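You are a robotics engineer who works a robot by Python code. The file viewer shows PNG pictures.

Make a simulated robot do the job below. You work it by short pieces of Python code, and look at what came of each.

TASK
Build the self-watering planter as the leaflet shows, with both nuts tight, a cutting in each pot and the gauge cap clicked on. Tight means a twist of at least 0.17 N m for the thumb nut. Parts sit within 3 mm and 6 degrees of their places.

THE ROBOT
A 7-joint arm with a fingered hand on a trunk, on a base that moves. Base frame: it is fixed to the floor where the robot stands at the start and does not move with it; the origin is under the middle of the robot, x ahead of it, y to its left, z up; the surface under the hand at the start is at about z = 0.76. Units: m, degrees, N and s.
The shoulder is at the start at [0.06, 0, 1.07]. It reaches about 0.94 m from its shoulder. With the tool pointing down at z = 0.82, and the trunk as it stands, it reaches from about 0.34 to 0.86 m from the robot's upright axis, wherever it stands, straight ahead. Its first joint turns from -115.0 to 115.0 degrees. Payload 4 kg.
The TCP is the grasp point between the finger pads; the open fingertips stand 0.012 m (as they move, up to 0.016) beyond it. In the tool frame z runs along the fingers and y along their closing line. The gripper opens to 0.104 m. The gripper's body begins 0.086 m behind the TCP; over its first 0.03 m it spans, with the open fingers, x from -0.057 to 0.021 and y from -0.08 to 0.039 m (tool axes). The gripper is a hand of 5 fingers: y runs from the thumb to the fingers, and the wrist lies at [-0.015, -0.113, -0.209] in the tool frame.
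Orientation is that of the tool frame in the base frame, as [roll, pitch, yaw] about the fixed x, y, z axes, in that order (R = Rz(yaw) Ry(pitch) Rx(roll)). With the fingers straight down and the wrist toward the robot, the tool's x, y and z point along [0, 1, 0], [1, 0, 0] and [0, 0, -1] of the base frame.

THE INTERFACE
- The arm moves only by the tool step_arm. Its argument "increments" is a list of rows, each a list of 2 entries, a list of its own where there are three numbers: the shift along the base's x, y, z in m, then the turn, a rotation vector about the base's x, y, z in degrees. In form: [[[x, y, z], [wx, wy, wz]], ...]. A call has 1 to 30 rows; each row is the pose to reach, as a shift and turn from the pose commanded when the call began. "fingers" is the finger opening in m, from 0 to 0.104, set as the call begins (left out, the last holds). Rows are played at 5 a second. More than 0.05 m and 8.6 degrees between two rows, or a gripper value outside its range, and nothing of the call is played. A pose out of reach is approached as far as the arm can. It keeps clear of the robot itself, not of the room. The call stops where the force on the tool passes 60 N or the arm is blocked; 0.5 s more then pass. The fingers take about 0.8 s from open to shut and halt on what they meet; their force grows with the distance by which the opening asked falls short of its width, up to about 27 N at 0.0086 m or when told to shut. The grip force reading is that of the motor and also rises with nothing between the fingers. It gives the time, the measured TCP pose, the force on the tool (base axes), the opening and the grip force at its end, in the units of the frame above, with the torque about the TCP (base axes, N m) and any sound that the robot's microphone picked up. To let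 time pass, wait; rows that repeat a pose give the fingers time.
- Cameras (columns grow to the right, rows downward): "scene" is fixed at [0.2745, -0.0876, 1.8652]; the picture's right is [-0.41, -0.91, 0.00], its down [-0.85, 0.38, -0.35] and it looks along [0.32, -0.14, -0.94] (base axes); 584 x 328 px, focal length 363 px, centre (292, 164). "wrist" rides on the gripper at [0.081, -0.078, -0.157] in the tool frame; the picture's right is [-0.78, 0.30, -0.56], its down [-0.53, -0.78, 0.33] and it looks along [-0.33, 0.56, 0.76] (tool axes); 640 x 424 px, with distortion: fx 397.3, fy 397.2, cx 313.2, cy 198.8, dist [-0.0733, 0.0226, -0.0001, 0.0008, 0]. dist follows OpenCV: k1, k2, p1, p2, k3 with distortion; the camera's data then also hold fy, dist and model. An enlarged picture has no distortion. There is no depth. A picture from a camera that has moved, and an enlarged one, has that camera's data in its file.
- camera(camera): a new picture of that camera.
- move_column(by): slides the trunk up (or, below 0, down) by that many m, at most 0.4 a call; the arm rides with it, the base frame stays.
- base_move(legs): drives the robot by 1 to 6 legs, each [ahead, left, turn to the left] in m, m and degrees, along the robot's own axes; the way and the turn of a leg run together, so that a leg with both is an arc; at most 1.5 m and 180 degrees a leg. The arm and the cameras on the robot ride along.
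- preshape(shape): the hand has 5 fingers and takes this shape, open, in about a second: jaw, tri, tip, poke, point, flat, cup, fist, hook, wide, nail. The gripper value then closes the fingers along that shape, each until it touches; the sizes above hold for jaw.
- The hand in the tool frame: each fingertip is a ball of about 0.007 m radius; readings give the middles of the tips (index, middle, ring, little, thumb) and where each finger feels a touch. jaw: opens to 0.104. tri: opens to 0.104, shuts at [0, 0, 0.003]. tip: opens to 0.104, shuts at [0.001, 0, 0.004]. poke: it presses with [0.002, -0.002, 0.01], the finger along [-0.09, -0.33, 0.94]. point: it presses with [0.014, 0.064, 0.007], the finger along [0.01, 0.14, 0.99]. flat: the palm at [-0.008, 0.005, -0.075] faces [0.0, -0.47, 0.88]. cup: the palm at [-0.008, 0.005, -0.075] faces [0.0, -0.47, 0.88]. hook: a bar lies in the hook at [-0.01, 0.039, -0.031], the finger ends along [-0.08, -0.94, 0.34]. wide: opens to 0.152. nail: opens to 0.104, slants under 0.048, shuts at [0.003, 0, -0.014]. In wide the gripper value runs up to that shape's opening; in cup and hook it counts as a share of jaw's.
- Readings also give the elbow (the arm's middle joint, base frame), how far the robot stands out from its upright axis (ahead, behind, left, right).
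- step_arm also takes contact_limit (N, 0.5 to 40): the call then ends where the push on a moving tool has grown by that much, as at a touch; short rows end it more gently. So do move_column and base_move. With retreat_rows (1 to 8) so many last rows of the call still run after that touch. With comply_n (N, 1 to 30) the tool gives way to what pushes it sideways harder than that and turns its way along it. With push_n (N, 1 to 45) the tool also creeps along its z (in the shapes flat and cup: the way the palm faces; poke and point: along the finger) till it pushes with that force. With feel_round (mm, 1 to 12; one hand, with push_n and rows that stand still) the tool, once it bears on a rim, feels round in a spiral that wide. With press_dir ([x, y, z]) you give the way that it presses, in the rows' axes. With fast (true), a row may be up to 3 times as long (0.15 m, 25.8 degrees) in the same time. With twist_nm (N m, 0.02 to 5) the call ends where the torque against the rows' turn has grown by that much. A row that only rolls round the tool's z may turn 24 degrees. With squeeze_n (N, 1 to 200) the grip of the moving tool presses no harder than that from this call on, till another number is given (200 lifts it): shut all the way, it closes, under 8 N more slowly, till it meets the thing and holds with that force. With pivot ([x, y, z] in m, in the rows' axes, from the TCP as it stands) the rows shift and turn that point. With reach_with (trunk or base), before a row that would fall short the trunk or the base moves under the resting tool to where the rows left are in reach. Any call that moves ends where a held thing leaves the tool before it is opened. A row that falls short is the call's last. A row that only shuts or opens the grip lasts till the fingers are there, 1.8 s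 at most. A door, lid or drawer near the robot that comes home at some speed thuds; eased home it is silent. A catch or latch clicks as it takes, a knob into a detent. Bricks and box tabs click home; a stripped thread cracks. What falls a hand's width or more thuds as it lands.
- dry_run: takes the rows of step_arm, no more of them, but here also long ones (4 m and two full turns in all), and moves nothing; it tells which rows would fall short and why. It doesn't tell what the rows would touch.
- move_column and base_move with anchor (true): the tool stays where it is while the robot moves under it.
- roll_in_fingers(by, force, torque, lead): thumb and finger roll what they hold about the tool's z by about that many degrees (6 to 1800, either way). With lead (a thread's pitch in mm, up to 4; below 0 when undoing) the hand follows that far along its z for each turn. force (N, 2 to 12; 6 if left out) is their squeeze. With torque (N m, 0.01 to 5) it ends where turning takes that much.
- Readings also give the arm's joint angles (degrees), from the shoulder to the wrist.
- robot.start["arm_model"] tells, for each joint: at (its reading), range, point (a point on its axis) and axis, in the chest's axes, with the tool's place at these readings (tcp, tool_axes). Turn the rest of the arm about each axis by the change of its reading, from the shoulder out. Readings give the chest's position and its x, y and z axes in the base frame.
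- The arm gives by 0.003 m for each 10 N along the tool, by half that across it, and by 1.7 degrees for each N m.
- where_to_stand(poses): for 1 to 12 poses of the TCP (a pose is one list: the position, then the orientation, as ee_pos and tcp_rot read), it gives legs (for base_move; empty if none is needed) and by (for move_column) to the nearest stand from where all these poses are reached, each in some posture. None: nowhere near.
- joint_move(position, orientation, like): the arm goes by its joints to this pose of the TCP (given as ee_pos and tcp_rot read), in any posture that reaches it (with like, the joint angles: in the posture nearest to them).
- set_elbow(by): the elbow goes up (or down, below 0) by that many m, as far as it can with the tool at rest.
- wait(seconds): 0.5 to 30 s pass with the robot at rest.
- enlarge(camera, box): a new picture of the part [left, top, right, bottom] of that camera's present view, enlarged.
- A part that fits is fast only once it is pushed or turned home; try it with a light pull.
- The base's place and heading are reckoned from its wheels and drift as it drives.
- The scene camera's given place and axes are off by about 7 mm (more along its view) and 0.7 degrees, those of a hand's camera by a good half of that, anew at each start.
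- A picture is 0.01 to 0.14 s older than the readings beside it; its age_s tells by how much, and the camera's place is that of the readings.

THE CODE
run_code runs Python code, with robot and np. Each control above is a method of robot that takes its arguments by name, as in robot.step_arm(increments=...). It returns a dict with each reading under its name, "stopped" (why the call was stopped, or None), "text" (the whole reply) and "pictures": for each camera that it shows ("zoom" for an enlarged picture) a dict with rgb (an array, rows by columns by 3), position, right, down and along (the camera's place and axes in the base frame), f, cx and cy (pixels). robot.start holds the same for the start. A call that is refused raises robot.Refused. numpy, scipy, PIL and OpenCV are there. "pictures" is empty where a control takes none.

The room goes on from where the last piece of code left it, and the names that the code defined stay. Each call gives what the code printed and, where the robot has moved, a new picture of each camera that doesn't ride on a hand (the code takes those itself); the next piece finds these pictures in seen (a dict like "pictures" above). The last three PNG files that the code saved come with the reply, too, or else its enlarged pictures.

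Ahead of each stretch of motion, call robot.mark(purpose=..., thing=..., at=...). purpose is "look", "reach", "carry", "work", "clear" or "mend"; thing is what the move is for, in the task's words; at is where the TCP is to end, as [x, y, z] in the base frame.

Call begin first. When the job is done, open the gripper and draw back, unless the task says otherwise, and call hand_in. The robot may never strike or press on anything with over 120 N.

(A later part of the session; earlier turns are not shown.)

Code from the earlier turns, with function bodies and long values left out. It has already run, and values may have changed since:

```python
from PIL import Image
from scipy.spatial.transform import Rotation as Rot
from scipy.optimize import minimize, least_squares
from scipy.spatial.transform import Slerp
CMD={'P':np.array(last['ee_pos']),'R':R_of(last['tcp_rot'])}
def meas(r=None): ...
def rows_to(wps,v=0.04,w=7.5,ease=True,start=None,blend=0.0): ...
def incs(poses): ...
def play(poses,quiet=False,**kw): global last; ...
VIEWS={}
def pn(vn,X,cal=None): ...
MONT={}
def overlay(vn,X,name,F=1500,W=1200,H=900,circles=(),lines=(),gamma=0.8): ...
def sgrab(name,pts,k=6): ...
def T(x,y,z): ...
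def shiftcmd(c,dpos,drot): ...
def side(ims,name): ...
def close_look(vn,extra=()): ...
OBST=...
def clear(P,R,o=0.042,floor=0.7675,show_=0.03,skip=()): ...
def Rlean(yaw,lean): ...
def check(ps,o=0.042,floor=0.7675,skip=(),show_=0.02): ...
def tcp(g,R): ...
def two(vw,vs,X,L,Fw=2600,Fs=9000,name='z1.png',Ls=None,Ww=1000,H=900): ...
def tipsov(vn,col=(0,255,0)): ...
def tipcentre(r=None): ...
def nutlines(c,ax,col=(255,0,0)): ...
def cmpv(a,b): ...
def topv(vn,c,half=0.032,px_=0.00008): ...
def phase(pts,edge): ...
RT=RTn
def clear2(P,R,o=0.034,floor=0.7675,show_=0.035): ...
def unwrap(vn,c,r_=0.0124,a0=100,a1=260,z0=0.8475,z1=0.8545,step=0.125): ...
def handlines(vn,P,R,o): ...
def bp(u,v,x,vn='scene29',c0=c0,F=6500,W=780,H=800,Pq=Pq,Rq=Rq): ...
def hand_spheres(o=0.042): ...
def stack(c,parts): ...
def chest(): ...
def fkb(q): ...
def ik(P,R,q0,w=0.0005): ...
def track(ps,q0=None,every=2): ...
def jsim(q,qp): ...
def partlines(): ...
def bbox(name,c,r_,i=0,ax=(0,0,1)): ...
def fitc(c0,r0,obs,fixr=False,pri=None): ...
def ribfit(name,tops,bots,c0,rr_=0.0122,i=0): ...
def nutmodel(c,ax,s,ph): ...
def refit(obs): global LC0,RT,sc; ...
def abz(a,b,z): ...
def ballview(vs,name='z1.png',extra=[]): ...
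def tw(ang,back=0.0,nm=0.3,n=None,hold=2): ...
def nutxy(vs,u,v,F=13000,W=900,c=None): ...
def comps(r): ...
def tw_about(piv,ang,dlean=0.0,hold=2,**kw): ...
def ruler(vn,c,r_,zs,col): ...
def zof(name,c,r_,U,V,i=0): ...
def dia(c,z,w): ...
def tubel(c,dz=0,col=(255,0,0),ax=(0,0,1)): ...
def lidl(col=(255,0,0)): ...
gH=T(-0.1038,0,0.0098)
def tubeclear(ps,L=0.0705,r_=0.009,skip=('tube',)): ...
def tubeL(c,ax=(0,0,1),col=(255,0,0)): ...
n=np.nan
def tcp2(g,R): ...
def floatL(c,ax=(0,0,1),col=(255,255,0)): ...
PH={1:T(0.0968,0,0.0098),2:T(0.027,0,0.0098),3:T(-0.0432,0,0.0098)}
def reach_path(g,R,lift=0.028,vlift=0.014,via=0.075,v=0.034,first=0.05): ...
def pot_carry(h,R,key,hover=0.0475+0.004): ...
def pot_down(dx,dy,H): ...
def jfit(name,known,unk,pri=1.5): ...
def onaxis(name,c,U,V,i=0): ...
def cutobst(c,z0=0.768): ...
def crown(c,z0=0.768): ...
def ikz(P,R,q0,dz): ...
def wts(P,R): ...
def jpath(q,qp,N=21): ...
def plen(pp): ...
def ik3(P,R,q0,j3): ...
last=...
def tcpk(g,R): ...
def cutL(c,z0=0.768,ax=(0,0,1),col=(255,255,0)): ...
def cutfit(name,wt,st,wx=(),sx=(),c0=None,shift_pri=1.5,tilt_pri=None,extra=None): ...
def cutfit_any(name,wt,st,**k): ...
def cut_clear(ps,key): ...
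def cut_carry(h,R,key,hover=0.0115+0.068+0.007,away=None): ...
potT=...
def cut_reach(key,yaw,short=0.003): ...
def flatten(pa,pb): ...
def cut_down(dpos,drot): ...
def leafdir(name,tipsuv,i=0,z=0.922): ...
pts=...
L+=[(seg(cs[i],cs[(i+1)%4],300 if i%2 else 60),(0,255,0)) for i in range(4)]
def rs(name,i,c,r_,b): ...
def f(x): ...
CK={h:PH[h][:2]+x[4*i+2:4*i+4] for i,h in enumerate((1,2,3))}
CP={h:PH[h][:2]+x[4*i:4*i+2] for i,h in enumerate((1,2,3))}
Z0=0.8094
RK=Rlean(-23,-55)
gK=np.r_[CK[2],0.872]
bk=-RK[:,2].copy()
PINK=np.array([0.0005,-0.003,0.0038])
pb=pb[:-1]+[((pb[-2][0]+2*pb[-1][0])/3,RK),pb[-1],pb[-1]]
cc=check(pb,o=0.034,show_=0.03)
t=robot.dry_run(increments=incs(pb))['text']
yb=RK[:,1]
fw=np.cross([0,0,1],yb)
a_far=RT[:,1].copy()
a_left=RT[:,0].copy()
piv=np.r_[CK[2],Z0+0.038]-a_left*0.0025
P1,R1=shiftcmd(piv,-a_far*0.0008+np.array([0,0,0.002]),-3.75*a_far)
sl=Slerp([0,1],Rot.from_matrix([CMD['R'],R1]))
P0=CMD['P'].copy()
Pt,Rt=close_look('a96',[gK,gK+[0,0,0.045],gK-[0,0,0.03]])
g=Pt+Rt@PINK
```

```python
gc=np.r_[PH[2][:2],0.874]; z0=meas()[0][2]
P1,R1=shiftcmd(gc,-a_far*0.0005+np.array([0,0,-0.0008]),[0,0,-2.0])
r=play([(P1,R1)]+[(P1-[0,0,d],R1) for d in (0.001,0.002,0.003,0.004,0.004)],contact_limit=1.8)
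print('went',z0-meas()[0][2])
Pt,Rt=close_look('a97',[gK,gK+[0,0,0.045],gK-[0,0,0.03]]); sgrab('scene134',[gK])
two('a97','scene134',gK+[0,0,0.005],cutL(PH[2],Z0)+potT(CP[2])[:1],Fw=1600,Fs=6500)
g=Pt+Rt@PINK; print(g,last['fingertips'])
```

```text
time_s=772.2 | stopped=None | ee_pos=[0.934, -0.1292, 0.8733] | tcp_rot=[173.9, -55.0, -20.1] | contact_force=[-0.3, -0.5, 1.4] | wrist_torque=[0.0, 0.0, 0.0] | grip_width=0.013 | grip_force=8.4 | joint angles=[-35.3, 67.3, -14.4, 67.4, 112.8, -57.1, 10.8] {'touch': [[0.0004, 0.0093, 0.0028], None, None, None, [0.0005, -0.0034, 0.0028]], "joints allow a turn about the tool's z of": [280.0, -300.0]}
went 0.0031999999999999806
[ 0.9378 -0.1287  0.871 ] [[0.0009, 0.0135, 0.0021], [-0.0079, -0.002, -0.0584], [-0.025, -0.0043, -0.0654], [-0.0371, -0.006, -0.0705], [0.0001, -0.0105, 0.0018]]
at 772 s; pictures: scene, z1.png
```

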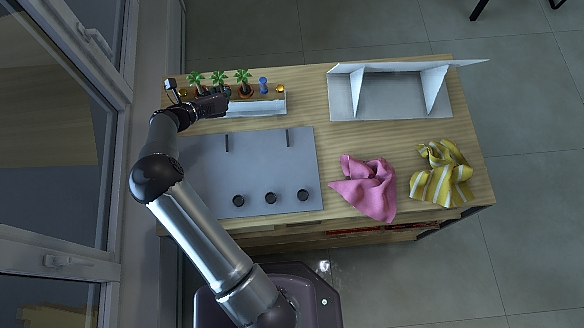

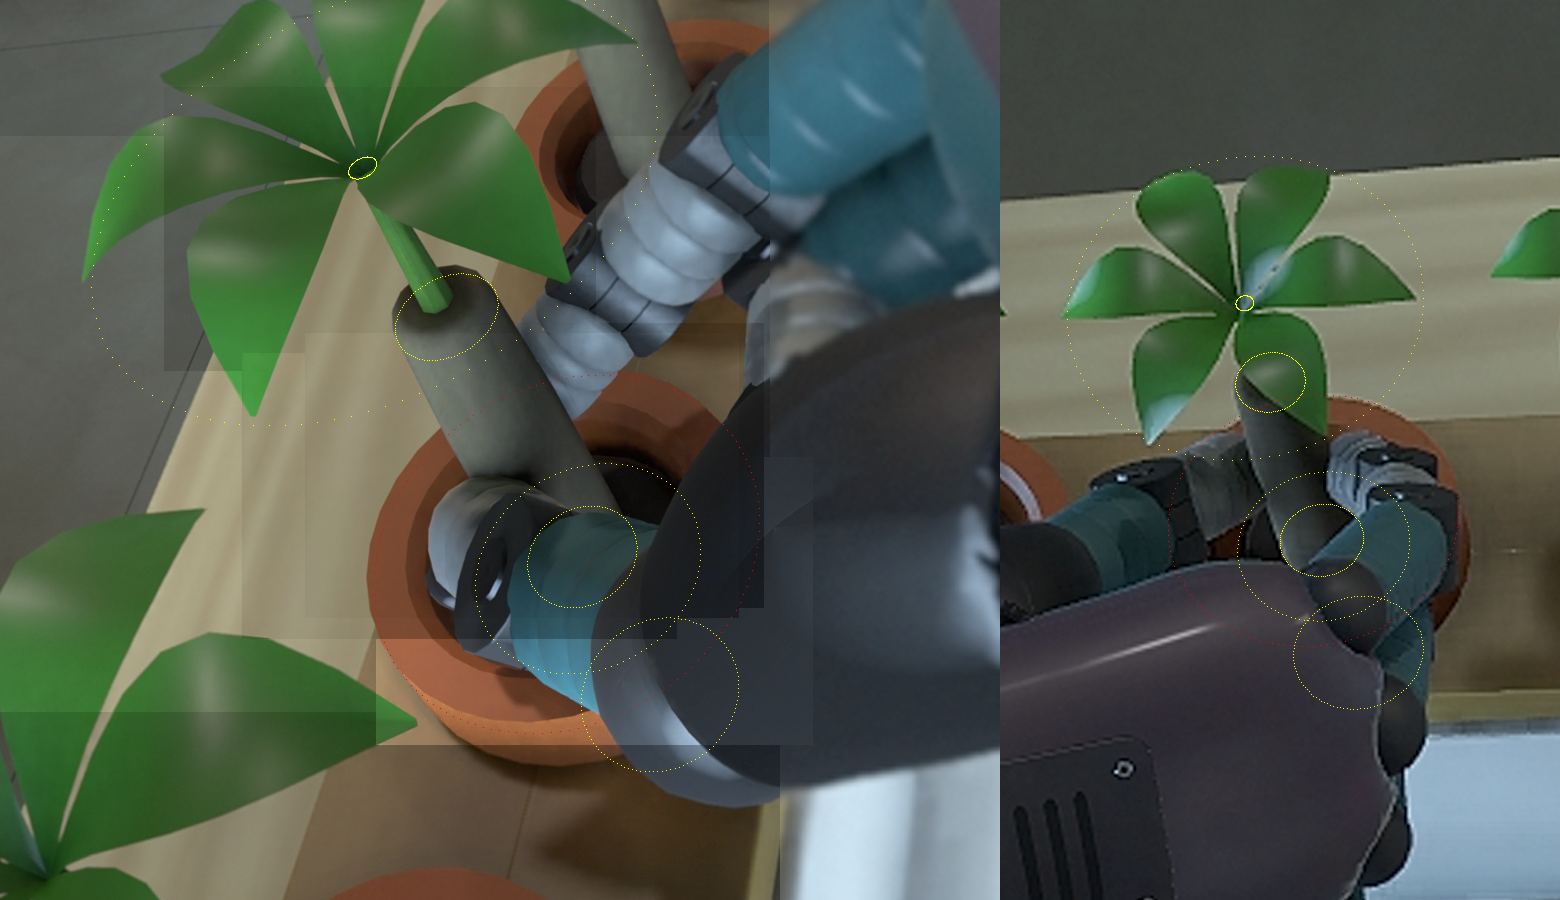

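```python
OBST['k2']=cutobst(PH[2],Z0)
P0,R0=CMD['P'].copy(),CMD['R'].copy(); bk=-R0[:,2].copy(); bk[2]*=0.7
w1=P0+bk*0.06
pa=[(P0,R0)]*2+rows_to([(w1,R0)],v=0.016)[:-1]
Rf=Rlean(-28,-50)
pb=rows_to([(P0+bk*0.10,R0),(np.array([0.78,-0.04,0.95]),Rf)],v=0.028,start=pa[-1],blend=0.6)
ps=pa+pb; cc=check(ps,o=0.034,show_=0.03); t=robot.dry_run(increments=incs(ps))['text']; print(cc,t)
if 'every row is in reach' in t and min(cc.values())>=3:
    robot.mark(purpose='clear',thing='middle cutting',at=ps[-1][0].tolist())
    r=play(ps,fingers=0.034,squeeze_n=8)
    Pt,Rt=close_look('a98',pts); sgrab('scene135',[PH[h]+[0,0,z] for h in (1,3,2) for z in (0.08,0.01)]+[T(0.14,0,0.03),T(-0.14,0,0.03)])
    overlay('scene135',T(0,0,0),'z3.png',F=4600,W=1560,H=850,lines=L)
    ims=[overlay('scene135',PH[h]+[0,0,0.01],None,F=10000,W=520,H=480,gamma=0.55) for h in (1,2,3)]
    side(ims,'z1.png'); MONT['z1.png']=[('scene135',None,pn('scene135',PH[h]+[0,0,0.01]),10000,260+520*i,240) for i,h in enumerate((1,2,3))]
    Fs_=((1,2500),(2,2800),(3,3100))
    ims=[overlay('a98',PH[h]+[0,0,0.01],None,F=F_,W=520,H=520,gamma=0.55) for h,F_ in Fs_]
    side(ims,'z2.png'); MONT['z2.png']=[('a98',None,pn('a98',PH[h]+[0,0,0.01]),F_,260+520*i,260) for i,(h,F_) in enumerate(Fs_)]
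```

```text
{'trough': 18, 'pot1': 20, 'pot2': 5, 'pot3': 13, 'k3': 21, 'k2': 8, 'k1': 16} every row is in reach
fingertips at the last pose, as now bent (base frame): [[0.776, -0.053, 0.95], [0.737, -0.014, 0.983], [0.723, -0.004, 0.975], [0.715, 0.002, 0.968], [0.786, -0.031, 0.95]]
time_s=776.2 | stopped=None | ee_pos=[0.7798, -0.0381, 0.9513] | tcp_rot=[-179.9, -50.0, -27.9] | contact_force=[-0.6, -0.4, -0.3] | wrist_torque=[0.01, -0.01, -0.04] | grip_width=0.0361 | grip_force=0.0 | joint angles=[-48.4, 41.8, -10.8, 97.7, 119.6, -64.4, 16.3] {"joints allow a turn about the tool's z of": [200.0, -360.0]}
at 776 s; pictures: scene, z3.png, z1.png, z2.png
```

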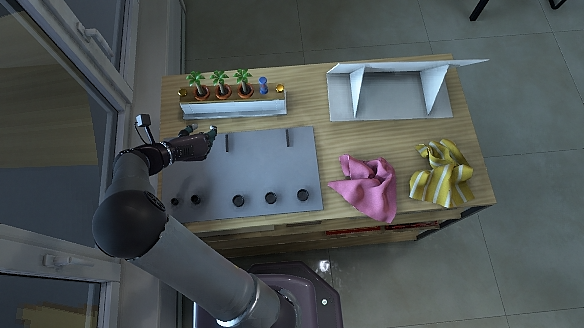

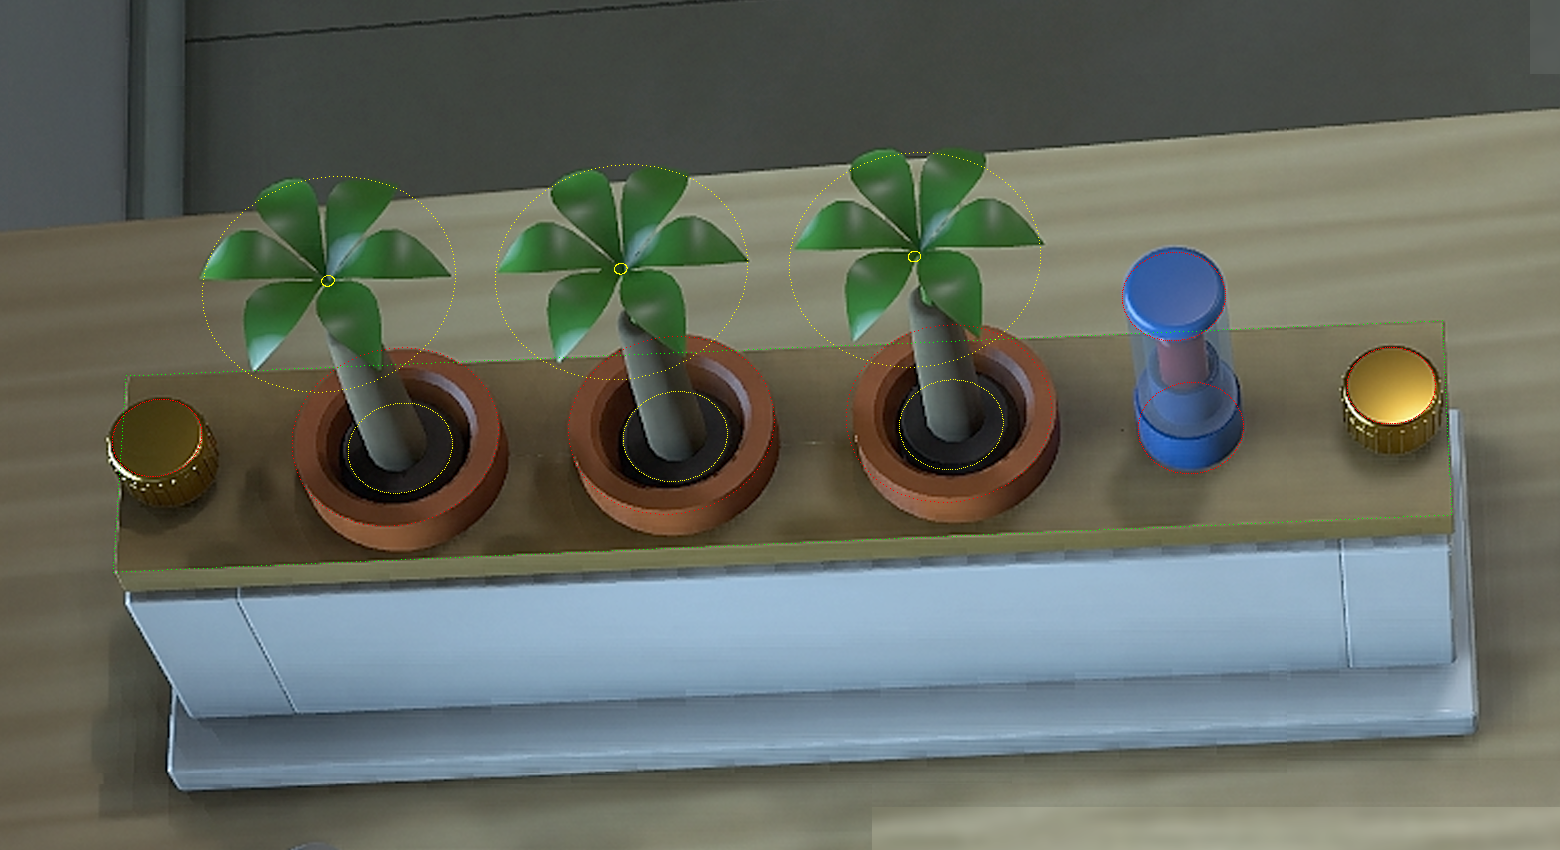

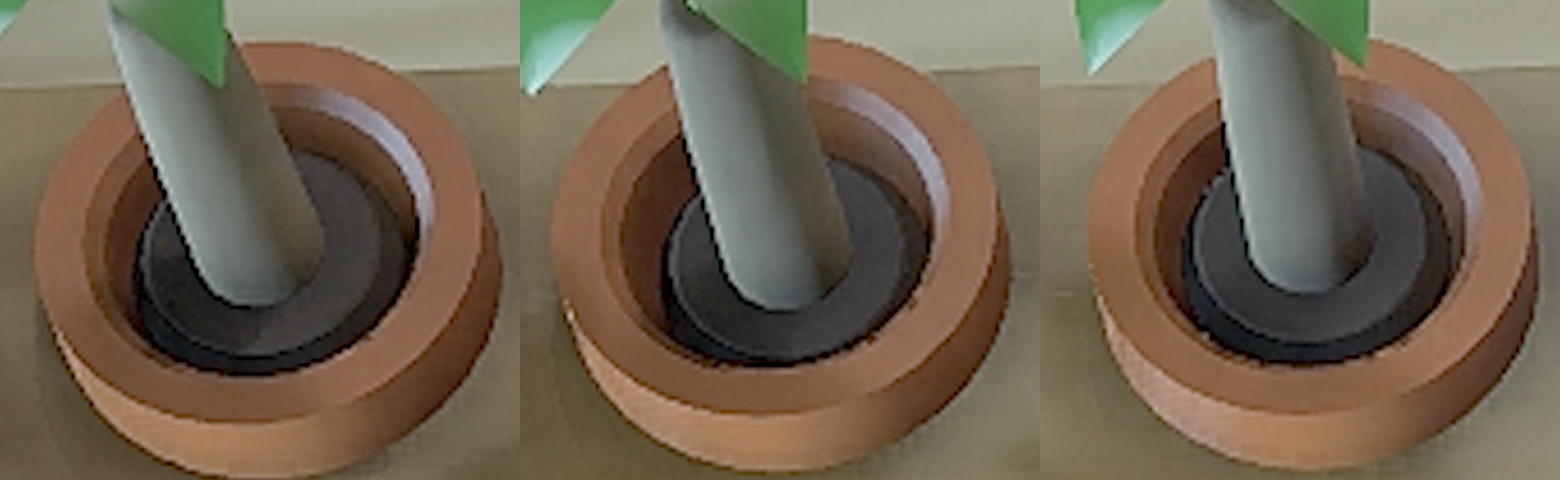

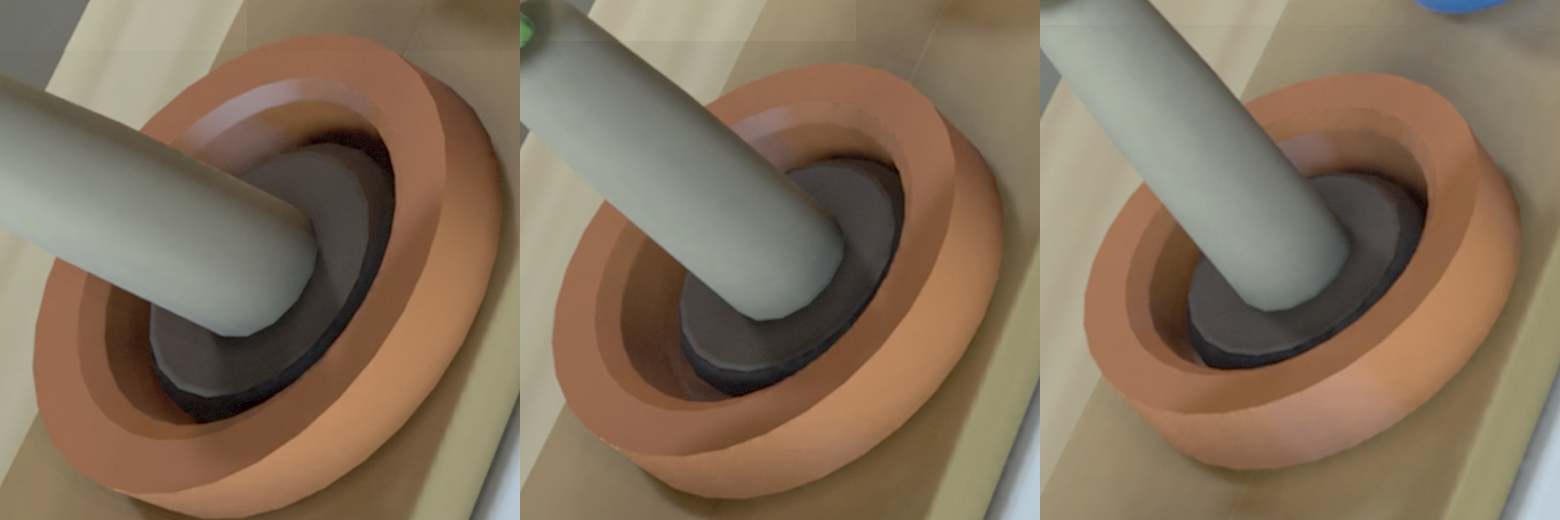

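```python
SR={1:(35,483,41,421),2:(552,998,34,421),3:(1088,1532,n,413)}; SP={1:(145,379,n,352),2:(672,904,n,355),3:(1194,1425,n,340)}
WR={1:(33,445,34,493),2:(553,955,64,457),3:(1084,1479,74,414)}; WP={1:(152,367,154,396),2:(682,895,168,368),3:(1189,1398,174,354)}
s=least_squares(f,np.r_[np.zeros(12),0.8535,0.848,0.026,0.013,0,0,0],x_scale=0.001); x=s.x
for i,h in enumerate((1,2,3)):
    a=RT[:2,:2].T@x[4*i:4*i+2]*1000; b=RT[:2,:2].T@x[4*i+2:4*i+4]*1000
    print(h,'pot (left,far)',a.round(1),round(np.linalg.norm(a),1),'cutting',b.round(1),round(np.linalg.norm(b),1),'in its pot',round(np.linalg.norm(b-a),1))
print(x[12:16].round(4),(x[16:]*1000).round(1),'rms',np.sqrt(np.mean(s.fun**2)).round(2))
for tp in ([(201,277),(451,276)],[(498,271),(748,261)],[(795,248),(1044,244)]): print(leafdir('z3.png',tp,0,0.9235))
a=Image.fromarray(np.asarray(robot.start['pictures']['scene']['rgb'])).crop((140,40,520,250)).resize((1140,630),Image.LANCZOS)
b=Image.fromarray(np.asarray(VIEWS['scene135']['full']['rgb'])).crop((140,40,520,250)).resize((1140,630),Image.LANCZOS)
im=Image.new('RGB',(1140,1260)); im.paste(a,(0,0)); im.paste(b,(0,630)); im.save('z1.png')
overlay('a98',gH+[0,0,0.02],'z2.png',F=3600,W=1100,H=800)
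print(last['grip_width'],last['contact_force'])
```

```text
1 pot (left,far) [-0.4  0.2] 0.5 cutting [0.5 0.5] 0.7 in its pot 0.9
2 pot (left,far) [0.3 0.9] 1.0 cutting [-0.4 -0.2] 0.5 in its pot 1.4
3 pot (left,far) [-1.4  1.3] 1.9 cutting [-0.8  2. ] 2.1 in its pot 0.8
[0.8535 0.8487 0.0258 0.0136] [-0.1  0.5  1.8] rms 0.15
(array([ 0.9607, -0.0667,  0.9235]), np.float64(-2.5), np.float64(0.0597))
(array([ 0.9354, -0.1329,  0.9235]), np.float64(-0.1), np.float64(0.0597))
(array([ 0.9127, -0.2   ,  0.9235]), np.float64(-1.7), np.float64(0.0596))
0.0361 [-0.6, -0.4, -0.3]
at 776 s; pictures: z1.png, z2.png
```

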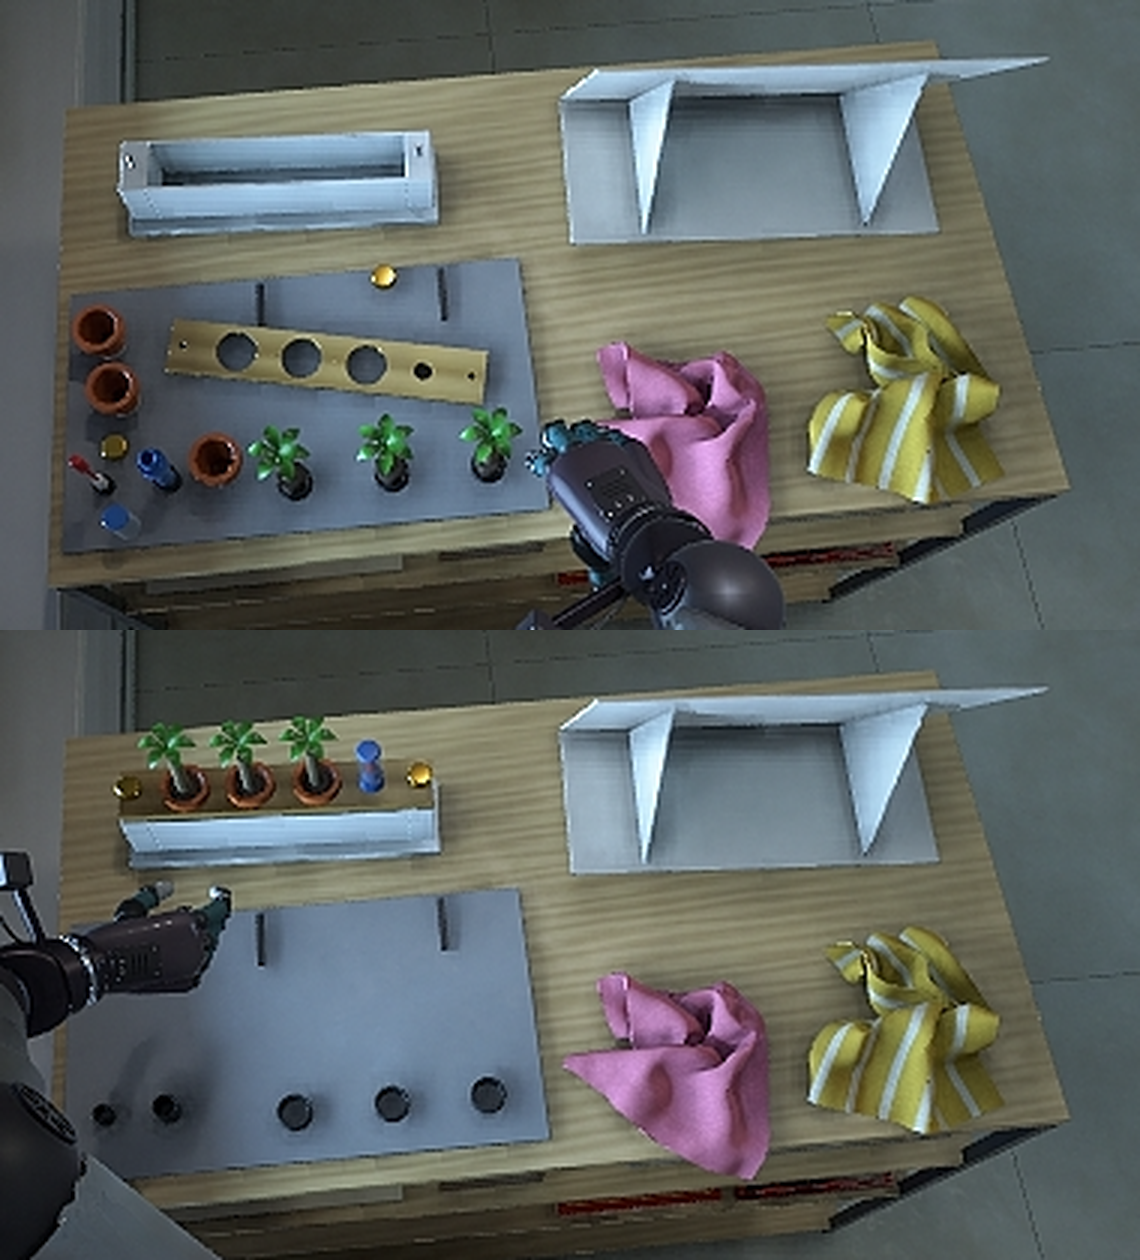

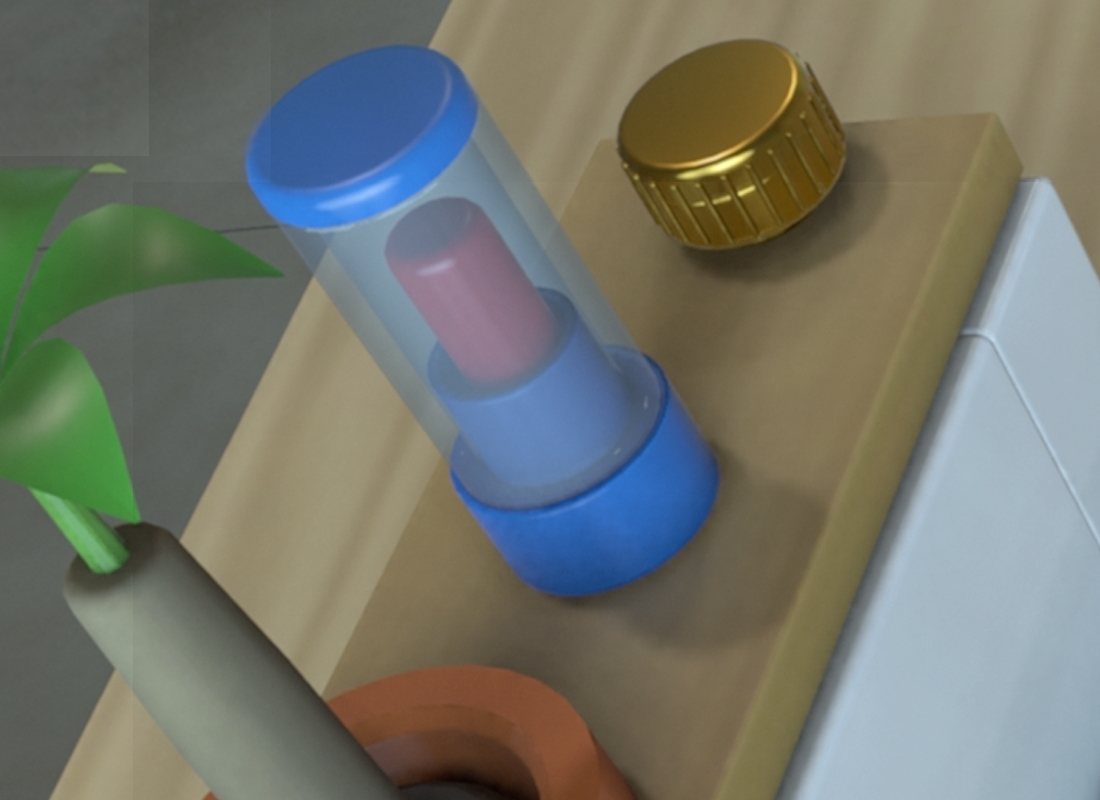

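Request:
hand_in()

```text
Handed in.
```

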